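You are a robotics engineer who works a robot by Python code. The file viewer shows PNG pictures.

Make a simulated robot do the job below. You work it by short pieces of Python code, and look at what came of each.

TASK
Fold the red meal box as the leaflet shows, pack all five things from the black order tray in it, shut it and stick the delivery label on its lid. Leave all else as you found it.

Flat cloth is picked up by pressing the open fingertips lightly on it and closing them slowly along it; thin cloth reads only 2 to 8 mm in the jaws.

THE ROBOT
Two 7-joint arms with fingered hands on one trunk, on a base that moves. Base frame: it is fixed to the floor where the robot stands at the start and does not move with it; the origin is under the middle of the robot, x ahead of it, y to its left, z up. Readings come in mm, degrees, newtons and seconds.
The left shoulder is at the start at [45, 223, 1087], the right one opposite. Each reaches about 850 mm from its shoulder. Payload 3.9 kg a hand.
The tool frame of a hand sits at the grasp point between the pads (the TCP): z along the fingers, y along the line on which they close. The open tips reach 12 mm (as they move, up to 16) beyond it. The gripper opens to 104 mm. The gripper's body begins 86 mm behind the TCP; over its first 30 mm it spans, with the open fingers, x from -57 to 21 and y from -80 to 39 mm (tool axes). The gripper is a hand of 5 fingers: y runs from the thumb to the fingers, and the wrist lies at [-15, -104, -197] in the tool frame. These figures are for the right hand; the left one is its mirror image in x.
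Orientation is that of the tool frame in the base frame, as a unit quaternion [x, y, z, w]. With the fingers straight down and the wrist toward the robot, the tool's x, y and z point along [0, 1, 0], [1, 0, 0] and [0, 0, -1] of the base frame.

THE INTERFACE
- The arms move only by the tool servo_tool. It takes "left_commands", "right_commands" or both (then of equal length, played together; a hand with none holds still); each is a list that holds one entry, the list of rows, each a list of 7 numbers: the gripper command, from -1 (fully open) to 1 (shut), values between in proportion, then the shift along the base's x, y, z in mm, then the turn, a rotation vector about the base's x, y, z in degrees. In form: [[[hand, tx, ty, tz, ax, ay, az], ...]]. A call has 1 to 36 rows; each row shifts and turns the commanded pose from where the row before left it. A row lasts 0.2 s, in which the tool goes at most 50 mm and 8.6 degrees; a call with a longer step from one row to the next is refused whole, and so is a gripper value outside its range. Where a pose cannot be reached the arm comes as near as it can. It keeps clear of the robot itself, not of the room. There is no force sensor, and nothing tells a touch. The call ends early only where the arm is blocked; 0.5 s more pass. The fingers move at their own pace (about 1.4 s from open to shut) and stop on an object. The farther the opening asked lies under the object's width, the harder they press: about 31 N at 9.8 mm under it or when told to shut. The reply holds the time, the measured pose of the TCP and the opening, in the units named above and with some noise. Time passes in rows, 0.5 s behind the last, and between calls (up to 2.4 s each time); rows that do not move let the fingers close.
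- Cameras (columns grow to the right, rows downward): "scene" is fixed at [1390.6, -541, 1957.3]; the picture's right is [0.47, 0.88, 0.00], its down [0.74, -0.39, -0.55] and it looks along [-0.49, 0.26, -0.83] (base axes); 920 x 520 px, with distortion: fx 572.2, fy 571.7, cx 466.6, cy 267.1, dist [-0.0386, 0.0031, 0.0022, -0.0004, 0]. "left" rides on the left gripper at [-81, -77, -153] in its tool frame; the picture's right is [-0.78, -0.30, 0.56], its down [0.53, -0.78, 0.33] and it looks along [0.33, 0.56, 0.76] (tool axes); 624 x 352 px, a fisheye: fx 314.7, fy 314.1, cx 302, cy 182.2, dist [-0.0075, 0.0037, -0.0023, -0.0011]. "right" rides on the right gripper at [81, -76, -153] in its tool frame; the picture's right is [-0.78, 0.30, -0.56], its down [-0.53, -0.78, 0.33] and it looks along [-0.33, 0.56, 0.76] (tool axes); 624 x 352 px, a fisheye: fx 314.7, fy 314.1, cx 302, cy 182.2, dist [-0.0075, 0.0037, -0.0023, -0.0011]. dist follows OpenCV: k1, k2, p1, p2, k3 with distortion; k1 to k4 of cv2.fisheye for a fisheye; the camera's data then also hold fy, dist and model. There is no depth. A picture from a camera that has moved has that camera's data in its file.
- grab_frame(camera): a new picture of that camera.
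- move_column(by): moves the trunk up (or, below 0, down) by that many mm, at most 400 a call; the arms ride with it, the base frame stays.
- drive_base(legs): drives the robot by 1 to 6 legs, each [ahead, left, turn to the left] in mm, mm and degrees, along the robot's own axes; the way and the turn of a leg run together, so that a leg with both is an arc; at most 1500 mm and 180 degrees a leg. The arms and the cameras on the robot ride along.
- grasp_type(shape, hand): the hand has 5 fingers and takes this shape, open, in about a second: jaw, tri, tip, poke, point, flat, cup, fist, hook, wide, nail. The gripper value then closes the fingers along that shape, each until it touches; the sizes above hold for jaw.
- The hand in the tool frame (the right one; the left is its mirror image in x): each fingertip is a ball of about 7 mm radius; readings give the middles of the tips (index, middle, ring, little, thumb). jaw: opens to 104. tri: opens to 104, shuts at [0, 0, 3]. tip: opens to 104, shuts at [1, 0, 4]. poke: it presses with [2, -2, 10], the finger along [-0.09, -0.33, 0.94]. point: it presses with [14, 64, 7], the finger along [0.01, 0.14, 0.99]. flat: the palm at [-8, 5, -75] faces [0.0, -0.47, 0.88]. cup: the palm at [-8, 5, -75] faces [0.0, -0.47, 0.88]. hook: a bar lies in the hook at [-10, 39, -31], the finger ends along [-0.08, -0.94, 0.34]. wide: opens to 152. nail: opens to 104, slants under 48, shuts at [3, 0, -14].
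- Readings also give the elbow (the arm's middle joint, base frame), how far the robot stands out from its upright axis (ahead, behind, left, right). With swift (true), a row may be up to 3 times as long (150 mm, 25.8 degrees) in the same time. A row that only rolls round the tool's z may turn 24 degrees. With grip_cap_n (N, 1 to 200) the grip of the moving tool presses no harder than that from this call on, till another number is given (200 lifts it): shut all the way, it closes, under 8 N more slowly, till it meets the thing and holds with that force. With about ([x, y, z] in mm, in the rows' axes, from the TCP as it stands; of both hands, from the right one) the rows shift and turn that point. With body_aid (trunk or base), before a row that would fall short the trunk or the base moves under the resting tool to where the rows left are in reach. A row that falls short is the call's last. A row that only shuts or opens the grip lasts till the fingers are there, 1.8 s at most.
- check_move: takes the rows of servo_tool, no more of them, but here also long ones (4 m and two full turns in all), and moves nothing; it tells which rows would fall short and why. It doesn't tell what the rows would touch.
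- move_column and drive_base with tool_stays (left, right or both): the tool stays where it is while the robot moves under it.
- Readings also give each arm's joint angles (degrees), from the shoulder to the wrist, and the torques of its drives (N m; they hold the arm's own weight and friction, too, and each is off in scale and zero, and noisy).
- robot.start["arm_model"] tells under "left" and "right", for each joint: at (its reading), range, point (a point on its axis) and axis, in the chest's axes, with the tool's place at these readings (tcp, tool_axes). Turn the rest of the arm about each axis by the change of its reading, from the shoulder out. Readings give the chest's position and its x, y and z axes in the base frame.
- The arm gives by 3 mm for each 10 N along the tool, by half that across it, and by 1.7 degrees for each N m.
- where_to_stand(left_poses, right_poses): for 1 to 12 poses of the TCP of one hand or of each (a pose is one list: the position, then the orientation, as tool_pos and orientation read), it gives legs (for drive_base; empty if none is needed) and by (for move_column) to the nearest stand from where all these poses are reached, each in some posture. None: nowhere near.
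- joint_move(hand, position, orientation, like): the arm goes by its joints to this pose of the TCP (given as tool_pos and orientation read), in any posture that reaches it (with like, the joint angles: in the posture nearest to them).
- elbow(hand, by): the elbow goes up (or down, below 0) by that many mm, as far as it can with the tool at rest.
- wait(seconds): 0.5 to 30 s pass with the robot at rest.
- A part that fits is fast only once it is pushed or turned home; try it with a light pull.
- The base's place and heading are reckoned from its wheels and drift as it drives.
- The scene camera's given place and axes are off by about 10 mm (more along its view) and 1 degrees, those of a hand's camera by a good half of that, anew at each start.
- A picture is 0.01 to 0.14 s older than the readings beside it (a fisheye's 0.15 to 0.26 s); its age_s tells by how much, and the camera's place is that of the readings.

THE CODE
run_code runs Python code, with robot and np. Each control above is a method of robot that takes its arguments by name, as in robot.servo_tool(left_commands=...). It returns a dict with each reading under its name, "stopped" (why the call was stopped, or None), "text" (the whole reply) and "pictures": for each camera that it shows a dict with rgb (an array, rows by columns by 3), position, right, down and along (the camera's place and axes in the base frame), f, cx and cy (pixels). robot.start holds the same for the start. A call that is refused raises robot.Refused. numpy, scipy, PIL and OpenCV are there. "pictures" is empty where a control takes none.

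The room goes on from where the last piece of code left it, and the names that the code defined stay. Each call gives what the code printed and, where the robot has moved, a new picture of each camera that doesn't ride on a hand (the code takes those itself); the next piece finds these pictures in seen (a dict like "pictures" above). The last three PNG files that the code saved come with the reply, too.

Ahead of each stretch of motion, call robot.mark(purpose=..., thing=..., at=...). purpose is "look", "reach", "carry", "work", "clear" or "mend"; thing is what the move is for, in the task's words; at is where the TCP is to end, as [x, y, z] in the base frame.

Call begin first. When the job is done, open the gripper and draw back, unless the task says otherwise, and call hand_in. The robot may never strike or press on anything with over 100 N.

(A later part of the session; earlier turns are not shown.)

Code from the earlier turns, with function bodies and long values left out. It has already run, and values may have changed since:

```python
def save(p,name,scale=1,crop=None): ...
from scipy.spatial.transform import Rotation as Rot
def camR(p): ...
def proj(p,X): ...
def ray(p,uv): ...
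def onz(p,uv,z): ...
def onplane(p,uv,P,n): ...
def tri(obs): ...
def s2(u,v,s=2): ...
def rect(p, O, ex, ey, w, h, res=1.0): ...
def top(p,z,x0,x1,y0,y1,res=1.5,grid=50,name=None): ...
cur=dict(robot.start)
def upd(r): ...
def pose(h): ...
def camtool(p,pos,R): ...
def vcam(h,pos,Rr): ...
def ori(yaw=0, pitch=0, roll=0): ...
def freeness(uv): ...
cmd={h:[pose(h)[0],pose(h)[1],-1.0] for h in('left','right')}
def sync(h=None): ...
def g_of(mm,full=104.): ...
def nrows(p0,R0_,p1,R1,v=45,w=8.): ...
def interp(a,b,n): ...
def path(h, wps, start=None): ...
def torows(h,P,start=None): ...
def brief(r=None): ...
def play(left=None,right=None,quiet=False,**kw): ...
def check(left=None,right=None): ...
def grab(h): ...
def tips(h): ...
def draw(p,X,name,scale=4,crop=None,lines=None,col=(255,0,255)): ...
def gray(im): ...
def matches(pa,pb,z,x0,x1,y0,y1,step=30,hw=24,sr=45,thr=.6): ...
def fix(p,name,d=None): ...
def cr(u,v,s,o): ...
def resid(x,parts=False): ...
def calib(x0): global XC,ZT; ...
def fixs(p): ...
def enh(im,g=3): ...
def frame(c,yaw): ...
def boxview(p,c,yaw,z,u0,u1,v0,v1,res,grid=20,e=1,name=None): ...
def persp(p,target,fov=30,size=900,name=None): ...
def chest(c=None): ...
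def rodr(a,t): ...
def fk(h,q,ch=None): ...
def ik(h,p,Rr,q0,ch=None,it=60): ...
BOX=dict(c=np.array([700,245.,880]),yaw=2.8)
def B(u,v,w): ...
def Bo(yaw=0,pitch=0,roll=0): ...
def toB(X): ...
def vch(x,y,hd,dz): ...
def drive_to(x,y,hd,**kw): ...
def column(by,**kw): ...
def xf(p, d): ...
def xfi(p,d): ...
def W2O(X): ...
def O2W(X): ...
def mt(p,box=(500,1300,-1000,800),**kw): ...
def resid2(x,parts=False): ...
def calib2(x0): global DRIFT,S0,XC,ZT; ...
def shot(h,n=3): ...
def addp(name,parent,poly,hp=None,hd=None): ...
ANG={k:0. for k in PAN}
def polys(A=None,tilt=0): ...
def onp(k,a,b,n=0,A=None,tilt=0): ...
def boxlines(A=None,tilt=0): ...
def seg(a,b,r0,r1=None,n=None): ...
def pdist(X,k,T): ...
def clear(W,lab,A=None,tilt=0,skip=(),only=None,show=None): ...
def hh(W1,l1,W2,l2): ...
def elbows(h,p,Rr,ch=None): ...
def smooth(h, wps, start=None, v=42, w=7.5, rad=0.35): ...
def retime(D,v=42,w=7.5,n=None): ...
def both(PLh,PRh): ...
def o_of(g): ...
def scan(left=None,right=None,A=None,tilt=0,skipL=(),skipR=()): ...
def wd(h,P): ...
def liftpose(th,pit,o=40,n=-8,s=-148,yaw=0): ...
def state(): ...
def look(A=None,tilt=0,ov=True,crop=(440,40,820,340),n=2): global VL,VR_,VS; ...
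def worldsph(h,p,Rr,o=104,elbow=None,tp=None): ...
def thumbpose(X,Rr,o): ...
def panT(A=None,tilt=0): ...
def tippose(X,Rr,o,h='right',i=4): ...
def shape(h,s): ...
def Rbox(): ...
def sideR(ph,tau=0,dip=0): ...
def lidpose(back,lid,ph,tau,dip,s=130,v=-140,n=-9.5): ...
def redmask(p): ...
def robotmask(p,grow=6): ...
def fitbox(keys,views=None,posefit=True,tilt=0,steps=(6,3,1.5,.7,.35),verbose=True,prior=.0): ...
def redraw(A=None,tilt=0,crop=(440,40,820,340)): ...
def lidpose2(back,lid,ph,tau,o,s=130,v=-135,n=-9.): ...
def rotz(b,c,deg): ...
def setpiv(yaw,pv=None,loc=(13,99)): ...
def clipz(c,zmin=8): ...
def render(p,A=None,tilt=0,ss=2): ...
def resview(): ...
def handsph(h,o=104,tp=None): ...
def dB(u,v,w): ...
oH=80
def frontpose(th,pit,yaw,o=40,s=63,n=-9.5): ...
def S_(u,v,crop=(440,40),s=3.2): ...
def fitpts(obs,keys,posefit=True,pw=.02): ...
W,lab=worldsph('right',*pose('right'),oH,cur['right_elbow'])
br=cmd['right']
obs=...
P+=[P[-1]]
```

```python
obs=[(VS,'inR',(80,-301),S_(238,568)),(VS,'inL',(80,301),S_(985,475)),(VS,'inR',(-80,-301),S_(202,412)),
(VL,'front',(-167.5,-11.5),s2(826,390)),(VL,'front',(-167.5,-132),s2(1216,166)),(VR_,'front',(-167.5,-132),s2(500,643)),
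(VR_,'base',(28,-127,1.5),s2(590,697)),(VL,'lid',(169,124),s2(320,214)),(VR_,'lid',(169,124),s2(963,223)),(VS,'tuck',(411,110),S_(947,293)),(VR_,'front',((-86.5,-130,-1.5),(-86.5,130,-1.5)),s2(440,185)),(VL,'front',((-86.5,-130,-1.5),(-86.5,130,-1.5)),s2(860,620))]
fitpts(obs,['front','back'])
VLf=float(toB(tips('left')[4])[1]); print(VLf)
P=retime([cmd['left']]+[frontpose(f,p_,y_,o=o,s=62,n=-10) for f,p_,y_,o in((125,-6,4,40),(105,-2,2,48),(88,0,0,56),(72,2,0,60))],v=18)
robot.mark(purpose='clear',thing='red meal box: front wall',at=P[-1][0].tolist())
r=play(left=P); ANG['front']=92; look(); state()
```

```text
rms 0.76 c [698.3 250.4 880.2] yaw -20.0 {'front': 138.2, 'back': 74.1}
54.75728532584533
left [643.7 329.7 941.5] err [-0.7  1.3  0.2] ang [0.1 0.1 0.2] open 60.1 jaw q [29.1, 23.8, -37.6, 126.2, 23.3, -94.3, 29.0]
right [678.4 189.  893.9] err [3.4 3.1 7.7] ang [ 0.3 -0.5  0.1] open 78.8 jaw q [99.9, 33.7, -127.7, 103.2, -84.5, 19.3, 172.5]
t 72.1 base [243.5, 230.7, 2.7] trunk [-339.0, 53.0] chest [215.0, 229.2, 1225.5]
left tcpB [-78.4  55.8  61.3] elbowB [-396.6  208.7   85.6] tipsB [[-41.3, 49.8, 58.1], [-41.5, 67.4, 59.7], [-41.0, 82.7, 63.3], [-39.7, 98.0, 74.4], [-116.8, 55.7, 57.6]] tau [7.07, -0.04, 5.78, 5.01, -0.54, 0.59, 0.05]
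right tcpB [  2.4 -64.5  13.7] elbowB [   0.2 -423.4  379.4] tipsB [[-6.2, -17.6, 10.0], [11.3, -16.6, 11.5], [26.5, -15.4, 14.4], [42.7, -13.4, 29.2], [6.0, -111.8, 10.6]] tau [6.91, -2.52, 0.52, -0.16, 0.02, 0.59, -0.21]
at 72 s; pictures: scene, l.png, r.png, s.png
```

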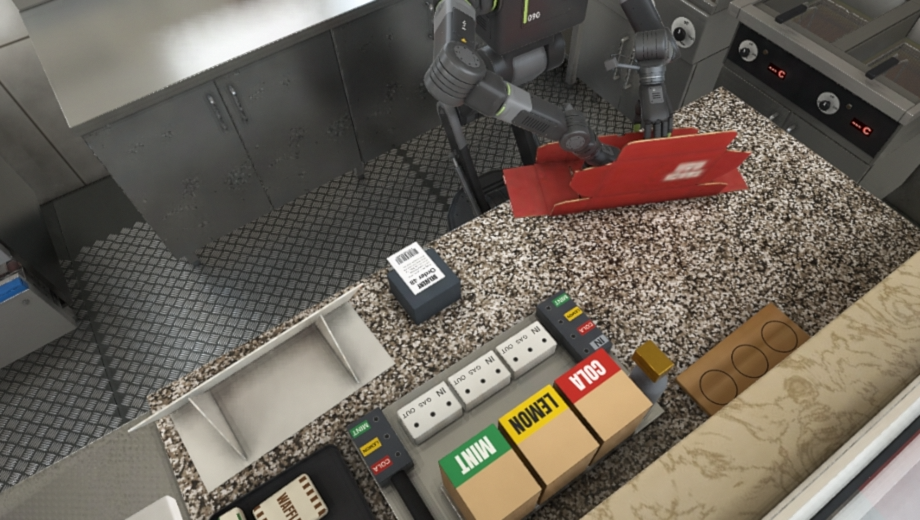

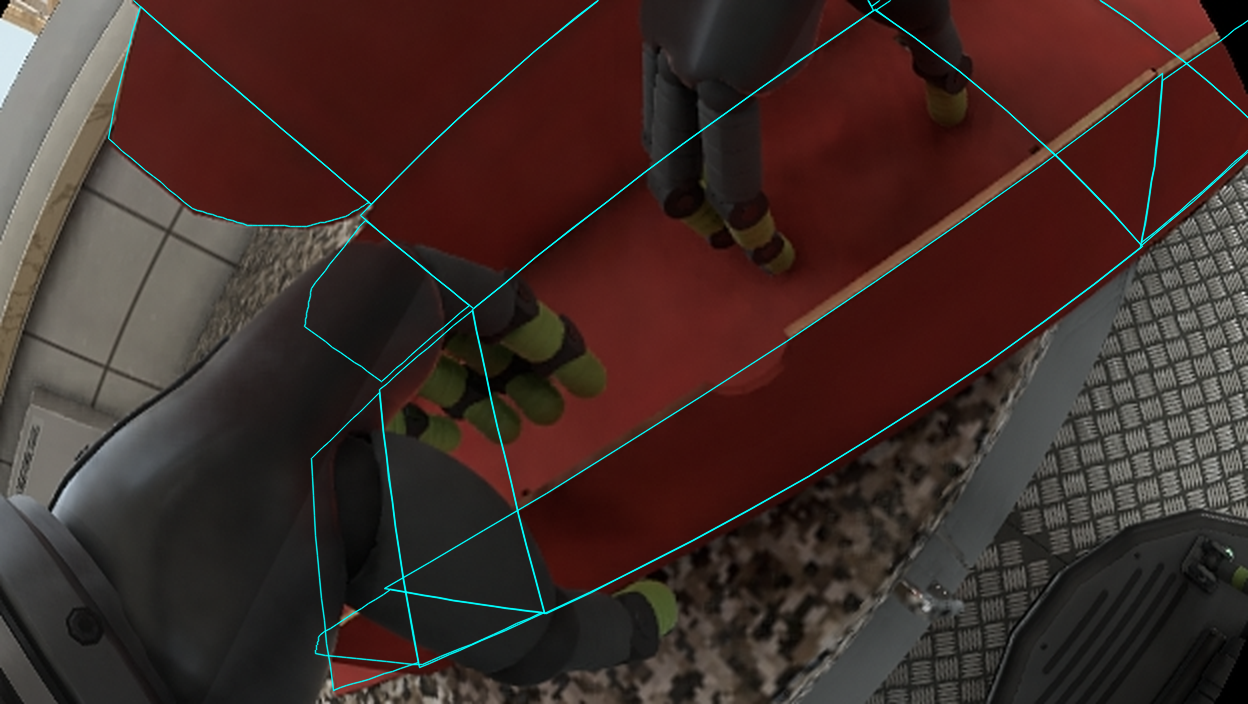

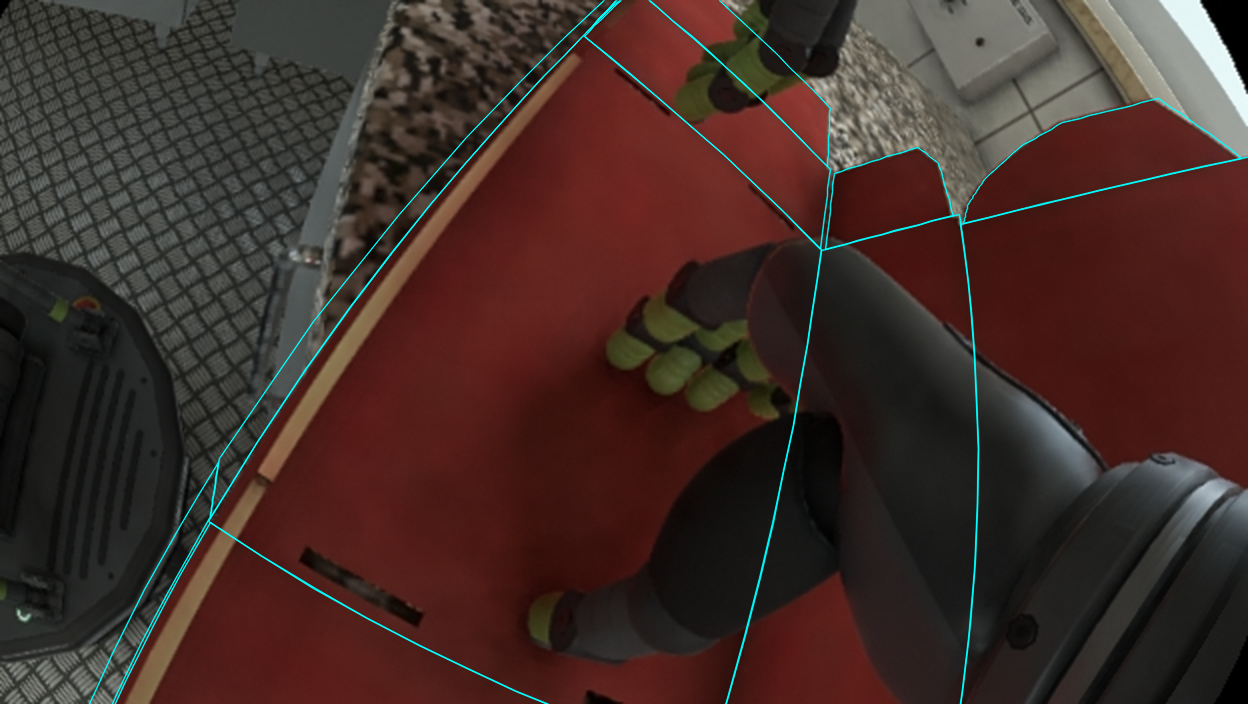

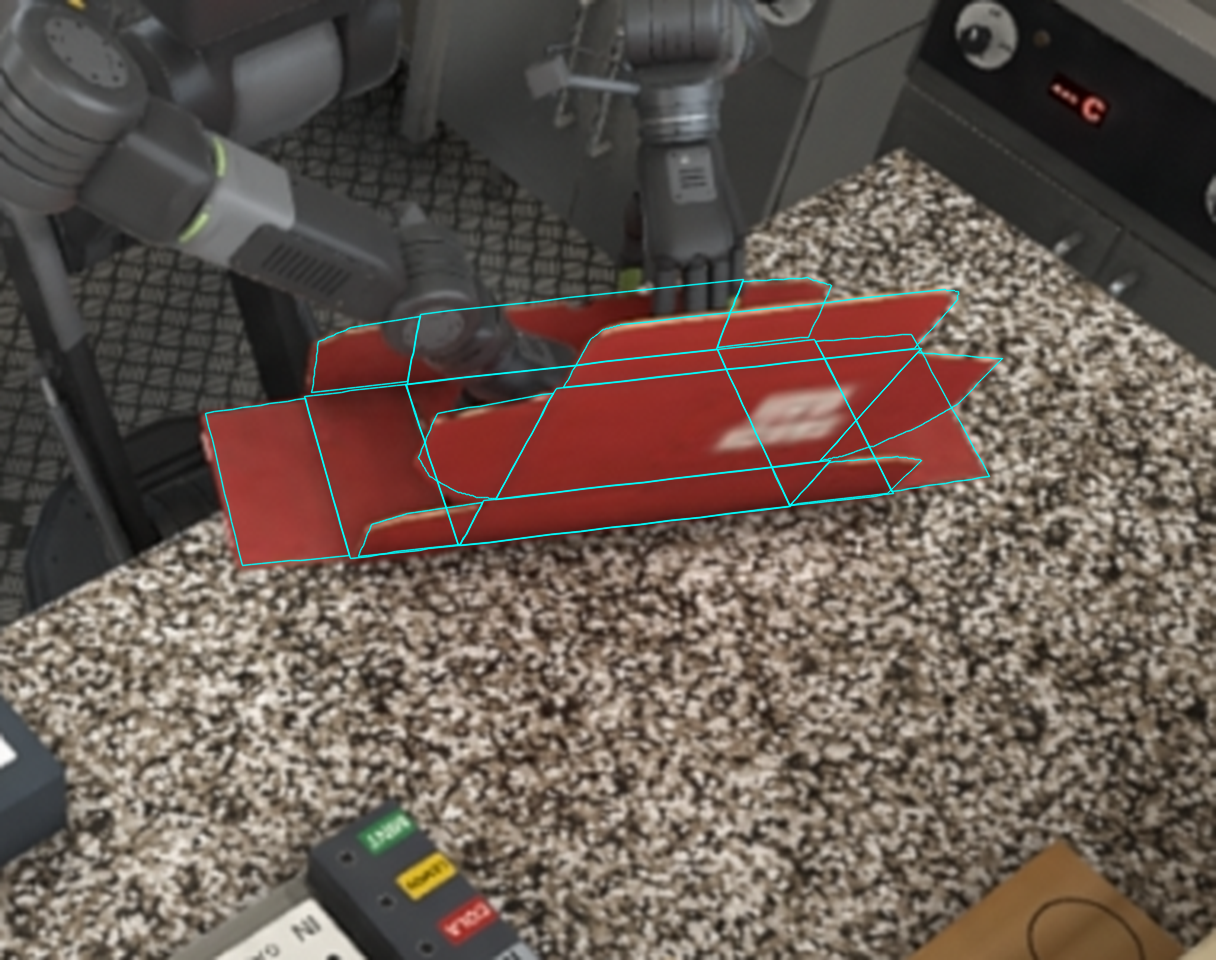

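```python
fitpts([(VL,'front',(-167.5,-11.5),s2(788,332)),(VL,'front',(-167.5,-132),s2(1155,72)),(VR_,'front',(-167.5,-132),s2(262,478)),(VR_,'front',(-167.5,-11.5),s2(577,57))],['front'],posefit=False)
# counter edge in the present frame
E=onz(VS,[S_(10,621),S_(215,517),S_(780,222),S_(895,153)],ZT+1); print(E); k=np.polyfit(E[:,1],E[:,0],1); print(k,np.degrees(np.arctan(-k[0])))
E2=onz(VL,[s2(775,703),s2(930,500),s2(1035,340)],ZT+1); print(E2,E2[:,0]-np.polyval(k,E2[:,1]))
E3=onz(VR_,[s2(395,5),s2(325,290)],ZT+1); print(E3,E3[:,0]-np.polyval(k,E3[:,1]))
EDGE=k
def boxto(c,yaw,t,b0):
    return dict(c=b0['c']*(1-t)+np.array(c)*t,yaw=b0['yaw']*(1-t)+yaw*t)
def carry(b,b0,b1,rot=True):
    Rz=Rot.from_euler('z',b1['yaw']-b0['yaw'],degrees=True); return [Rz.apply(b[0]-b0['c'])+b1['c'],Rz*b[1] if rot else b[1],b[2]]
b0=dict(c=BOX['c'].copy(),yaw=BOX['yaw']); tgt=np.array([np.polyval(k,245)+53,245,880.2]); print(tgt)
pinch=[B(-86,55,60),Bo(0,0),1.]
PL=[[cmd['left'][0]*(1-t)+pinch[0]*t,pinch[1],g] for t,g in((.5,.2),(1,.6),(1,1.),(1,1.),(1,1.))]
up=[cmd['right'][0]+dB(8,0,22),cmd['right'][1],cmd['right'][2]]; PR=[cmd['right']]*3+[up]*2
for t in np.linspace(0,1,8)[1:]:
    b1=boxto(tgt,6.5,t,b0); PL.append(carry(pinch,b0,b1)); PR.append(carry(up,b0,b1,False))
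print(wd('left',PL),check(left=PL,right=PR).split('\n')[0])
sv=dict(BOX); BOX.update(b1); scan(left=PL[-1:],right=PR[-1:],A=dict(front=90),skipL=['front']); BOX.update(sv)
```

```text
rms 1.16 c [698.3 250.4 880.2] yaw -20.0 {'front': 95.1}
[[ 631.9 -238.6  880. ]
 [ 618.3  -52.8  880. ]
 [ 564.1  556.4  880. ]
 [ 541.4  710.9  880. ]]
[ -0.1 611.7] 5.330381306454834
[[573.5 353.2 880. ]
 [583.4 270.7 880. ]
 [587.3 207.3 880. ]] [-5.2 -3.  -5. ]
[[573.8 364.5 880. ]
 [588.  227.1 880. ]] [-3.9 -2.5]
[641.8 245.  880.2]
[326, 322, 322, 322, 322, 310, 299, 290, 283, 278, 275, 273] every row is in reach
0 l [-86, 55, 60] (28.5, 'tip3', 'feL') tab 55 r [8, -69, 28] (14.5, 'tip1', 'base') tab 18 hh (69.7, 'cam', 'cam')
at 72 s; pictures: scene
```

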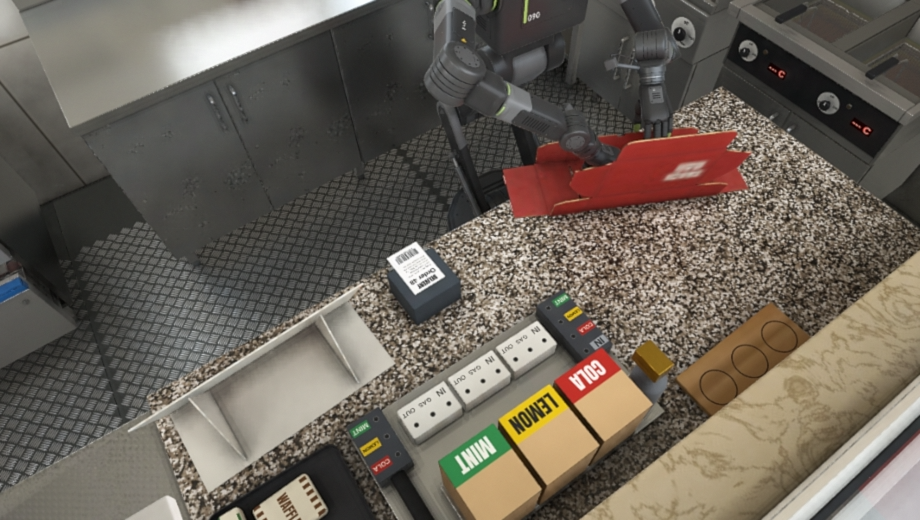

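```python
EDGE=np.array([k[0],k[1]-4]); tgt=np.array([636,245,880.2])
PL=[[cmd['left'][0]*(1-t)+pinch[0]*t,pinch[1],g] for t,g in((.5,.2),(1,.6),(1,1.),(1,1.),(1,1.),(1,1.))]
PR=[cmd['right']]*4+[up]*2
for t in np.linspace(0,1,9)[1:]:
    b1=boxto(tgt,6.4,t,b0); PL.append(carry(pinch,b0,b1)); PR.append(carry(up,b0,b1,False))
robot.mark(purpose='carry',thing='red meal box: square to the counter edge',at=PL[-1][0].tolist())
r=play(left=PL,right=PR); BOX.update(c=tgt.copy(),yaw=5.4); ANG['front']=90; look(); state()
```

```text
left [544.2 293.1 940.4] err [-0.2  3.   0.2] ang [-0.2  0.2  0.1] open 0.1 jaw q [59.6, 24.3, -84.9, 137.7, 26.7, -115.1, 99.0]
right [652.4 178.7 910.6] err [0.5 0.9 2.4] ang [0.2 0.1 0.1] open 80.6 jaw q [113.7, 27.3, -145.0, 110.3, -75.9, 5.9, 173.6]
t 77.5 base [243.5, 230.8, 2.7] trunk [-339.0, 53.0] chest [214.9, 229.3, 1225.9]
left tcpB [-86.9  56.5  60.2] elbowB [-105.5  350.7  190.2] tipsB [[-80.6, 49.5, 56.2], [-82.4, 68.8, 57.2], [-83.8, 84.3, 59.9], [-85.6, 98.5, 73.0], [-92.9, 54.9, 57.7]] tau [7.46, -1.89, 6.86, 2.82, -0.83, -0.23, -0.01]
right tcpB [ 10.1 -67.5  30.4] elbowB [-117.8 -355.2  447.2] tipsB [[22.5, -21.5, 26.6], [37.8, -28.2, 25.8], [53.0, -33.5, 30.7], [68.6, -38.7, 45.3], [-8.4, -112.4, 27.3]] tau [12.89, -2.54, 4.55, -1.71, 0.11, -0.88, -0.06]
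at 78 s; pictures: scene, l.png, r.png, s.png
```

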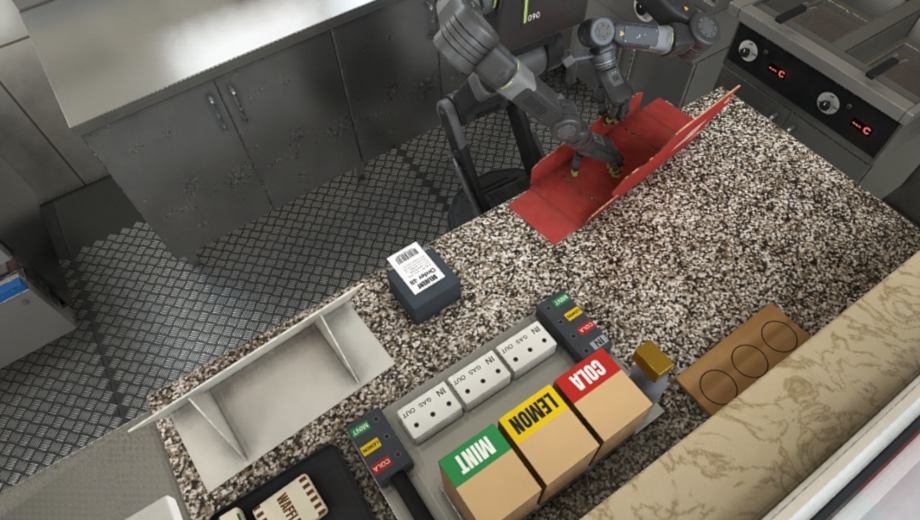

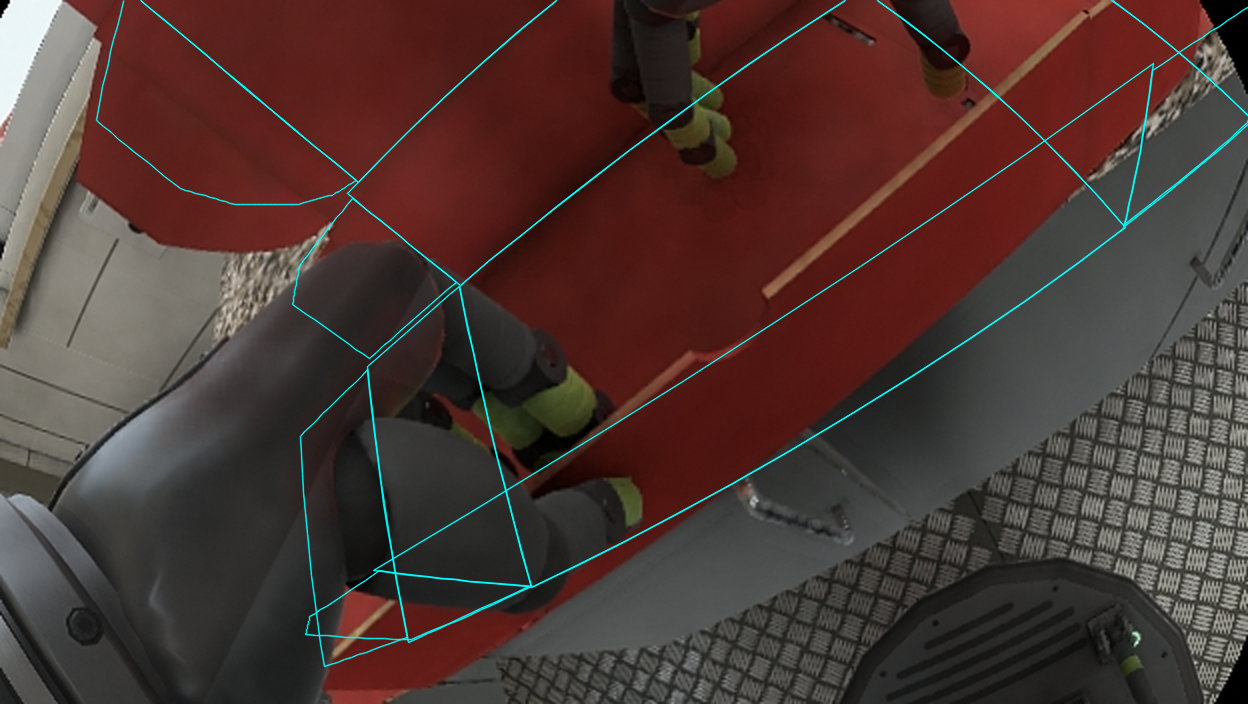

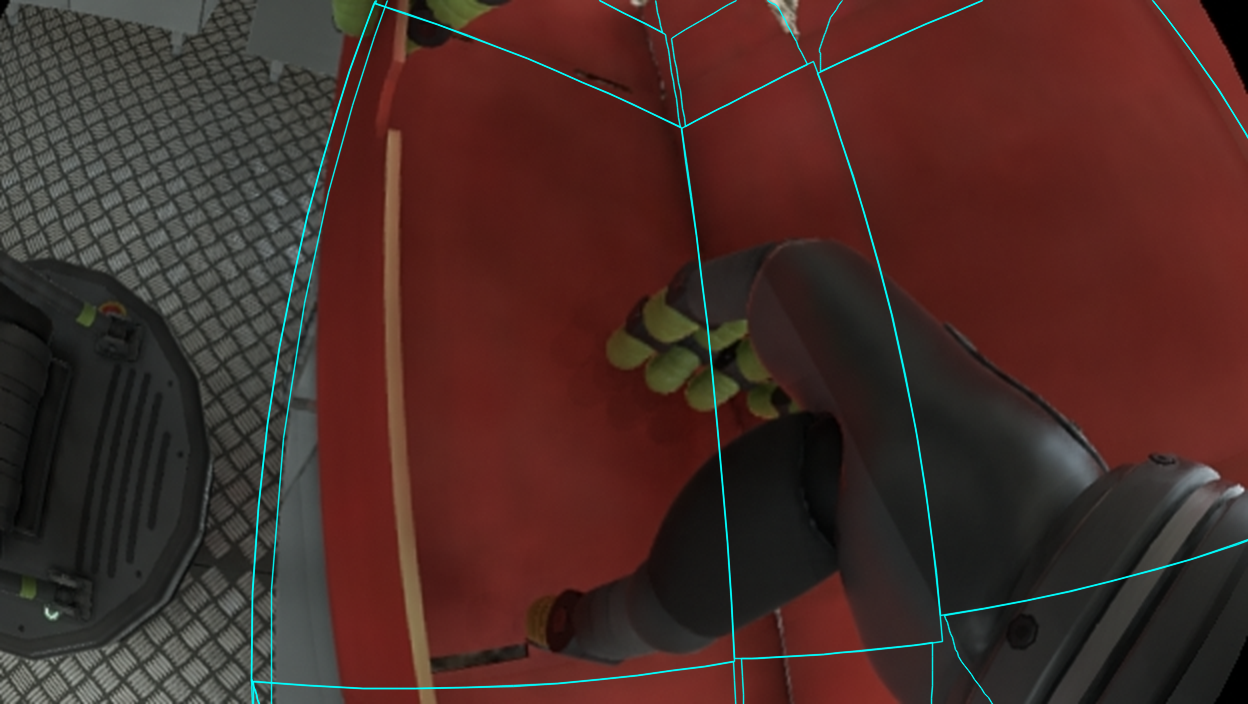

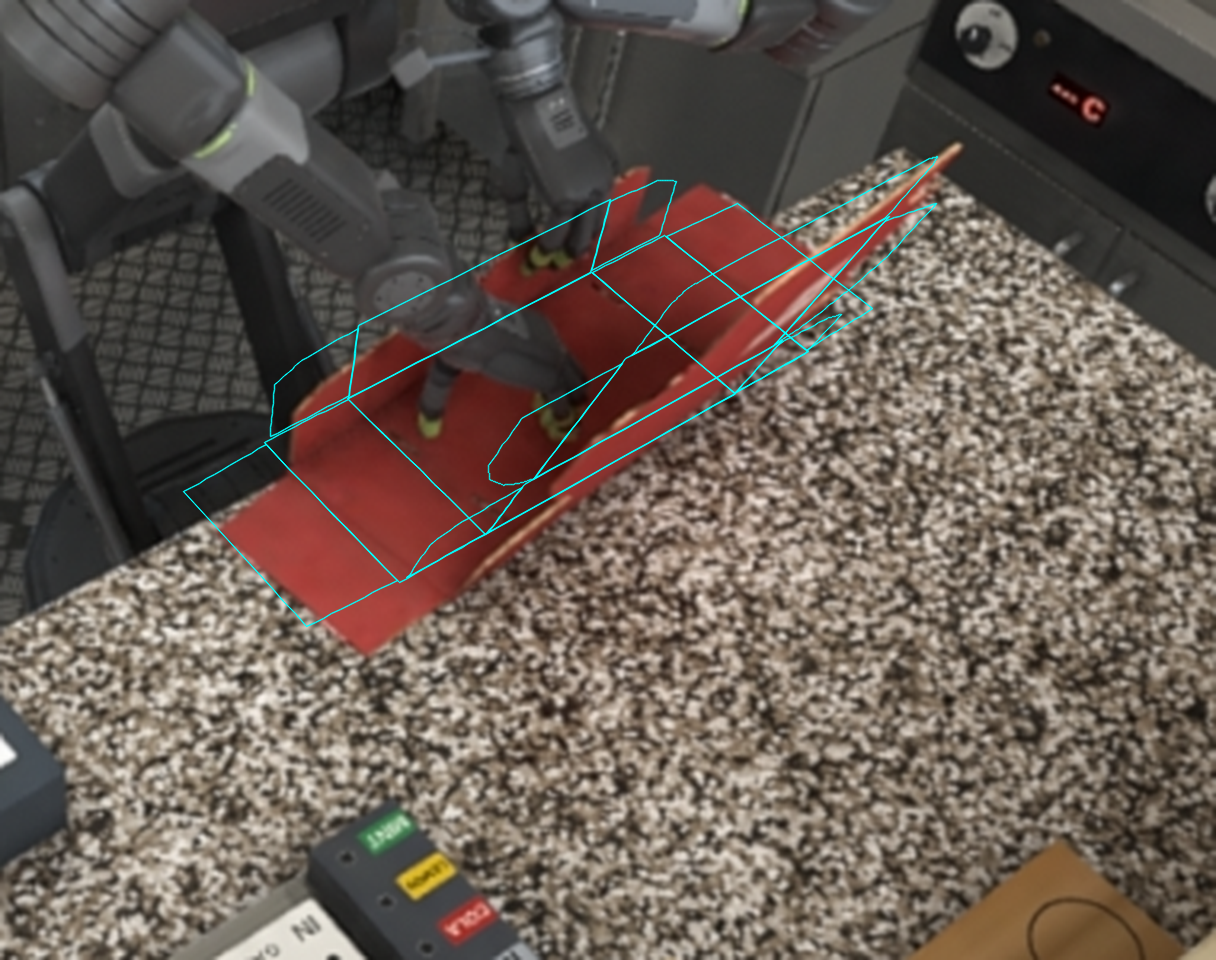

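```python
BOX['yaw']=15; BOX['c']=np.array([645,262,880.2])
obs=[(VS,'inR',(80,-301),S_(369,655)),(VS,'inL',(-80,301),S_(700,184)),(VS,'inR',(-80,-301),S_(220,527)),
(VL,'front',(-167.5,-11.5),s2(767,293)),(VL,'front',(-167.5,-132),s2(1084,13)),(VR_,'front',(-167.5,-11.5),s2(394,132)),
(VR_,'base',(-28,-127,1.5),s2(527,651)),(VL,'base',(63,-127,1.5),s2(829,18)),(VL,'base',(28,-127,1.5),s2(873,42)),(VS,'tuck',(411,110),S_(958,146)),(VR_,'front',((-86.5,-130,-1.5),(-86.5,130,-1.5)),s2(320,450)),(VL,'front',((-86.5,-130,-1.5),(-86.5,130,-1.5)),s2(850,388))]
fitpts(obs,['front','back']); redraw(); state()
```

```text
rms 1.15 c [641.4 254.  880.2] yaw 13.3 {'front': 90.4, 'back': 72.5}
left tcpB [-85.7  60.4  60.2] elbowB [-63.8 354.4 190.2] tipsB [[-80.5, 52.6, 56.2], [-79.6, 72.0, 57.2], [-78.8, 87.5, 59.9], [-78.7, 101.8, 73.0], [-91.9, 59.6, 57.7]] tau [7.46, -1.89, 6.86, 2.82, -0.83, -0.23, -0.01]
right tcpB [ -6.6 -75.8  30.4] elbowB [-172.7 -343.2  447.2] tipsB [[12.0, -31.8, 26.6], [26.2, -40.5, 25.8], [40.5, -47.9, 30.7], [55.3, -55.2, 45.3], [-31.1, -117.6, 27.3]] tau [12.89, -2.54, 4.55, -1.71, 0.11, -0.88, -0.06]
at 78 s; pictures: l.png, r.png, s.png
```

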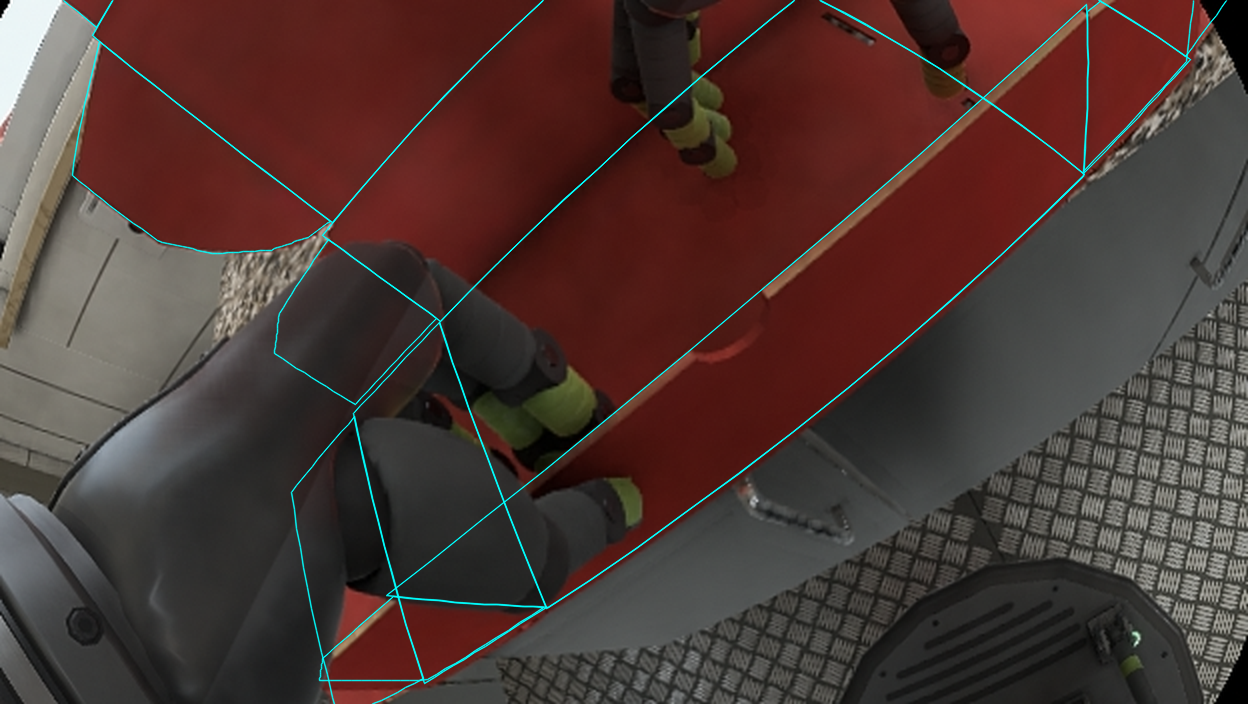

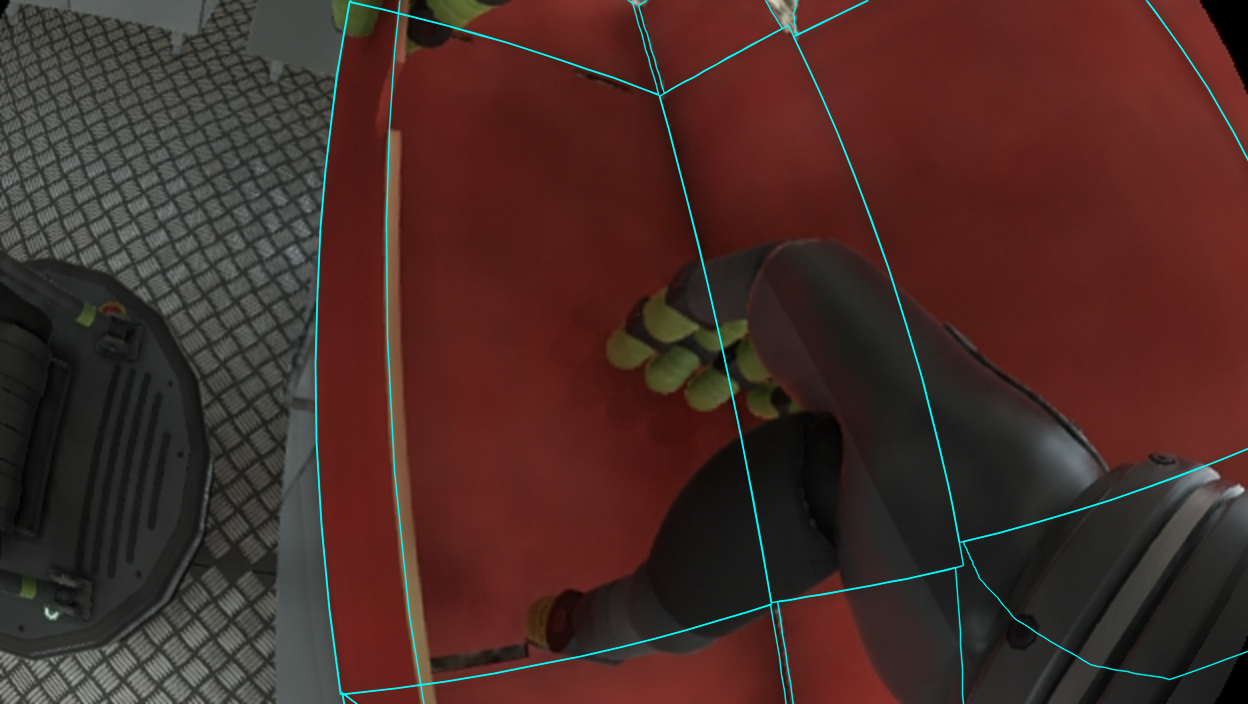

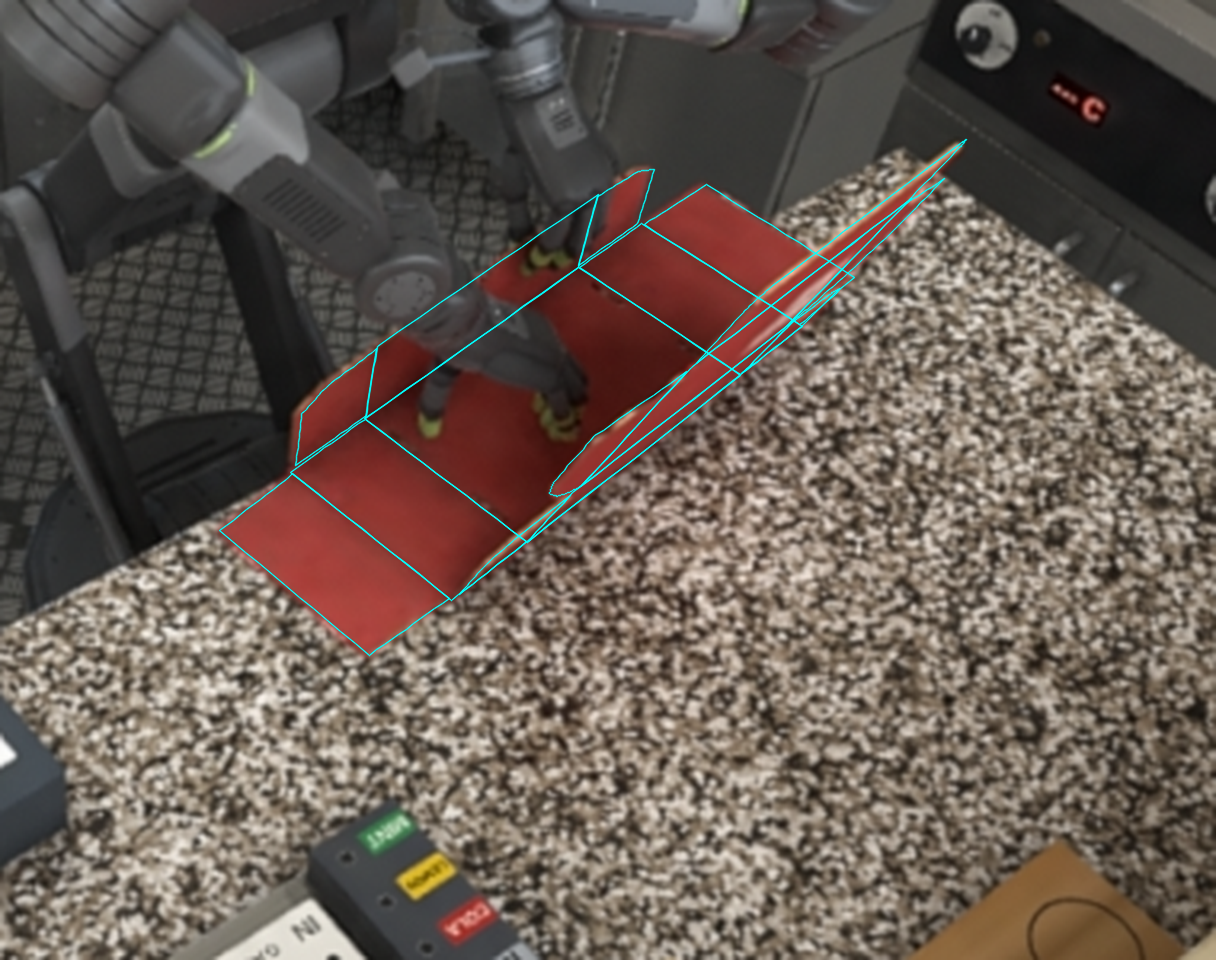

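```python
b0=dict(c=BOX['c'].copy(),yaw=BOX['yaw']); tgt=np.array([634,249,880.2]); pin=list(cmd['left'])
PL=[carry(pin,b0,boxto(tgt,4.6,t,b0)) for t in(1/3,2/3,1)]
sv=dict(BOX); BOX.update(c=tgt.copy(),yaw=5.4)
RH=Bo(72,0,0); pH=B(10,-40,14)
PR=path('right',[dict(p=pH+[0,0,14],R=RH,n=3),dict(p=pH+[0,0,3]),dict(p=pH+[0,0,-8],n=2)])
PL+=[PL[-1]]*3+[[PL[-1][0],PL[-1][1],g_of(34)]]*2
scan(left=PL[-1:],right=PR[-1:],skipL=['front'],skipR=['base']); print(check(left=PL,right=PR).split('\n')[0])
r=play(left=PL,right=PR); look(); state()
```

```text
0 l [-85, 59, 60] (38.9, 'tip3', 'feL') tab 51 r [10, -40, 6] (19.1, 'tip3', 'back') tab -4 hh (53.3, 'f0', 'palm')
every row is in reach
left [542.6 301.1 940.7] err [-0.9  1.8  0.5] ang [ 0.   0.2 -0.2] open 32.7 jaw q [65.0, 30.5, -88.9, 140.3, 29.3, -104.7, 94.7]
right [646.7 211.5 894.7] err [-1.   1.4  8.5] ang [ 0.5 -0.4 -0. ] open 78.0 jaw q [110.2, 21.8, -143.4, 106.8, -65.0, 4.5, 161.7]
t 81.5 base [243.5, 230.7, 2.7] trunk [-339.0, 53.0] chest [214.5, 229.0, 1225.0]
left tcpB [-86.1  60.5  60.5] elbowB [-101.   380.   217.4] tipsB [[-63.3, 51.2, 56.0], [-61.0, 67.8, 56.8], [-59.0, 85.4, 59.8], [-53.6, 99.1, 72.7], [-111.2, 63.7, 57.9]] tau [7.9, -1.11, 7.06, 2.34, -1.02, -0.07, -0.1]
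right tcpB [  9.1 -38.5  14.5] elbowB [ -97.6 -329.8  434.9] tipsB [[17.8, 8.4, 11.0], [33.8, 3.1, 12.4], [49.1, -1.2, 15.3], [65.0, -5.2, 30.0], [-5.7, -84.7, 11.1]] tau [8.77, -2.18, 1.22, -2.49, -0.26, -0.03, -0.37]
at 82 s; pictures: scene, l.png, r.png, s.png
```

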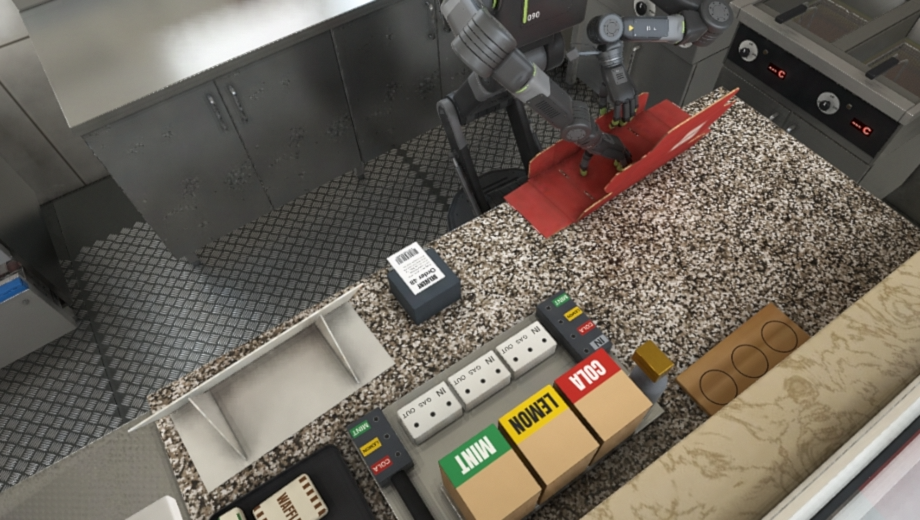

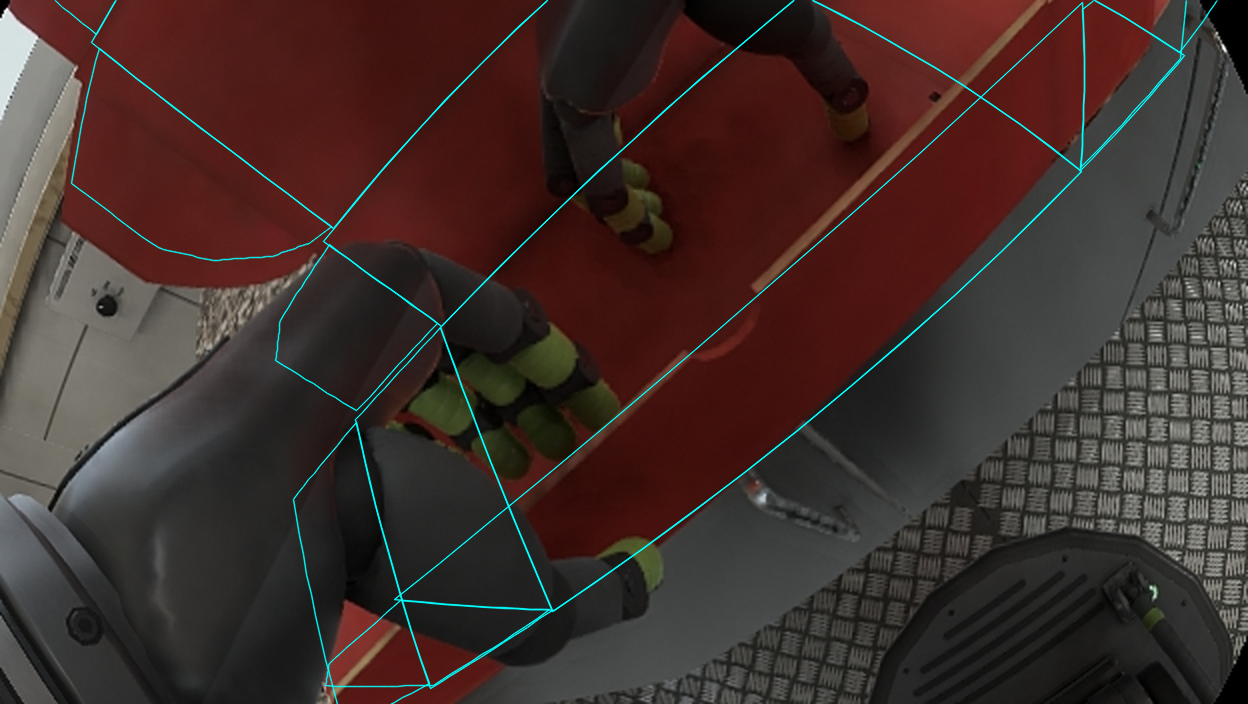

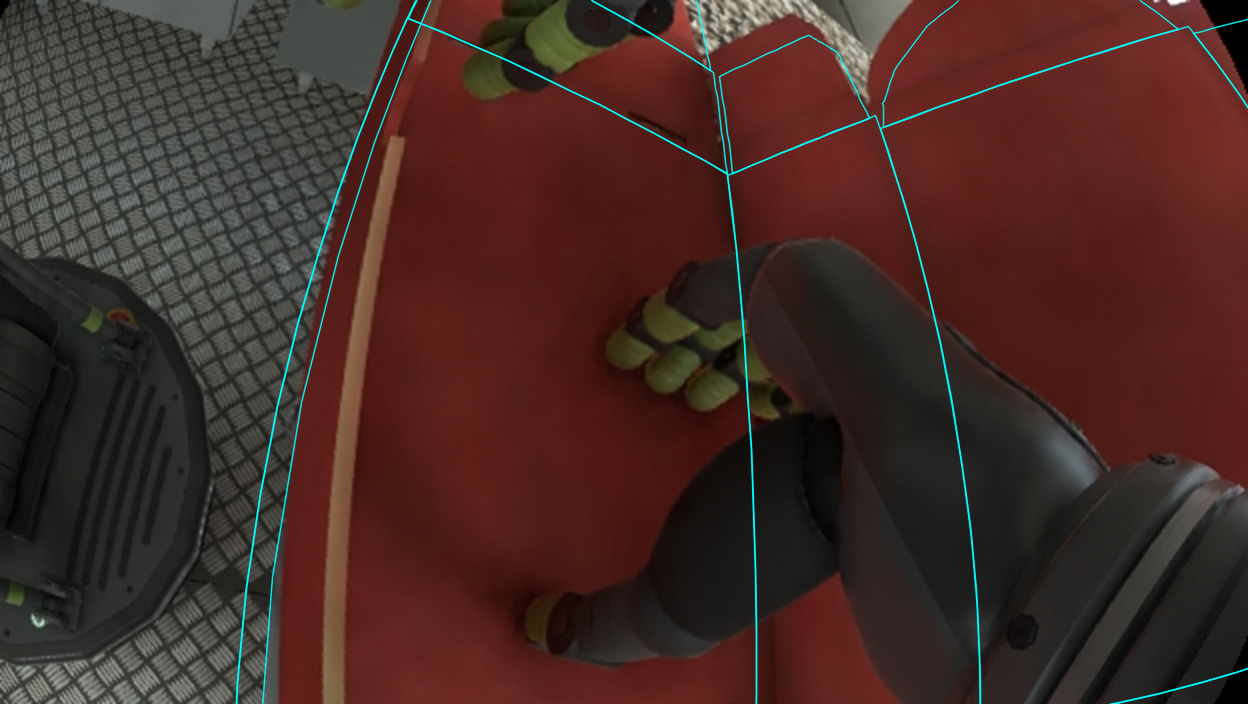

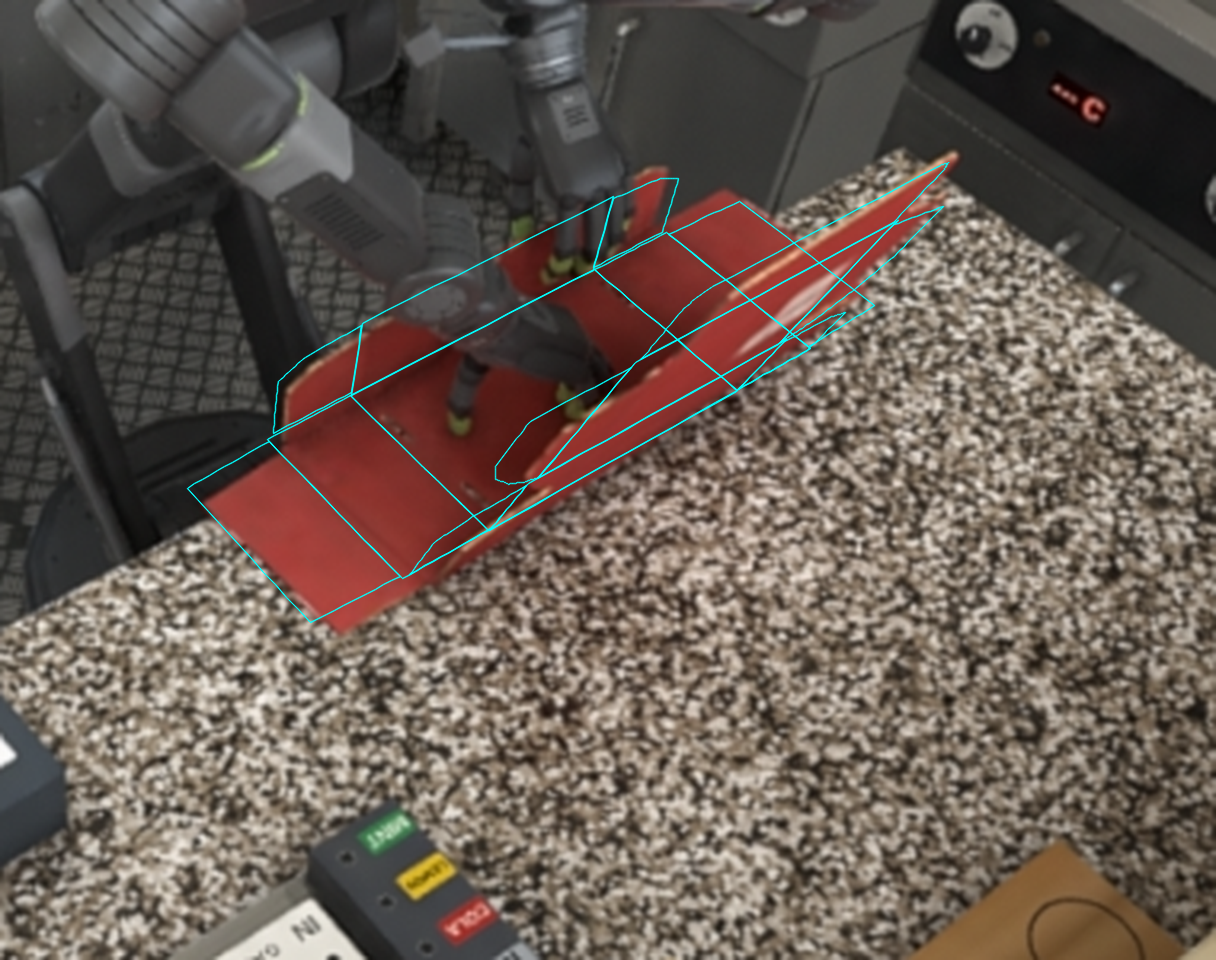

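```python
r=fitpts([(VS,'inR',(80,-301),S_(340,636)),(VS,'inR',(-80,-301),S_(207,500)),(VS,'inL',(-80,301),S_(725,190)),(VS,'tuck',(411,110),S_(953,154)),
 (VL,'front',(-167.5,-11.5),s2(756,288)),(VR_,'front',(-167.5,-11.5),s2(397,139)),(VR_,'lid',(169,124),s2(868,100))],['front','back'],True)
print(BOX,ANG)
redraw()
```

```text
rms 0.63 c [635.6 256.6 880.2] yaw 8.9 {'front': 90.3, 'back': 72.5}
{'c': array([635.6, 256.6, 880.2]), 'yaw': np.float64(8.899685372715327)} {'base': 0.0, 'front': 90.3065791549851, 'back': 72.5231534363168, 'lid': 0, 'tuck': 0, 'dustL': 0.0, 'feL': 0.0, 'beL': 0.0, 'sideL': 0.0, 'inL': 0.0, 'dustR': 5, 'feR': 0.0, 'beR': 0.0, 'sideR': 0.0, 'inR': 0.0}
at 82 s; pictures: l.png, r.png, s.png
```

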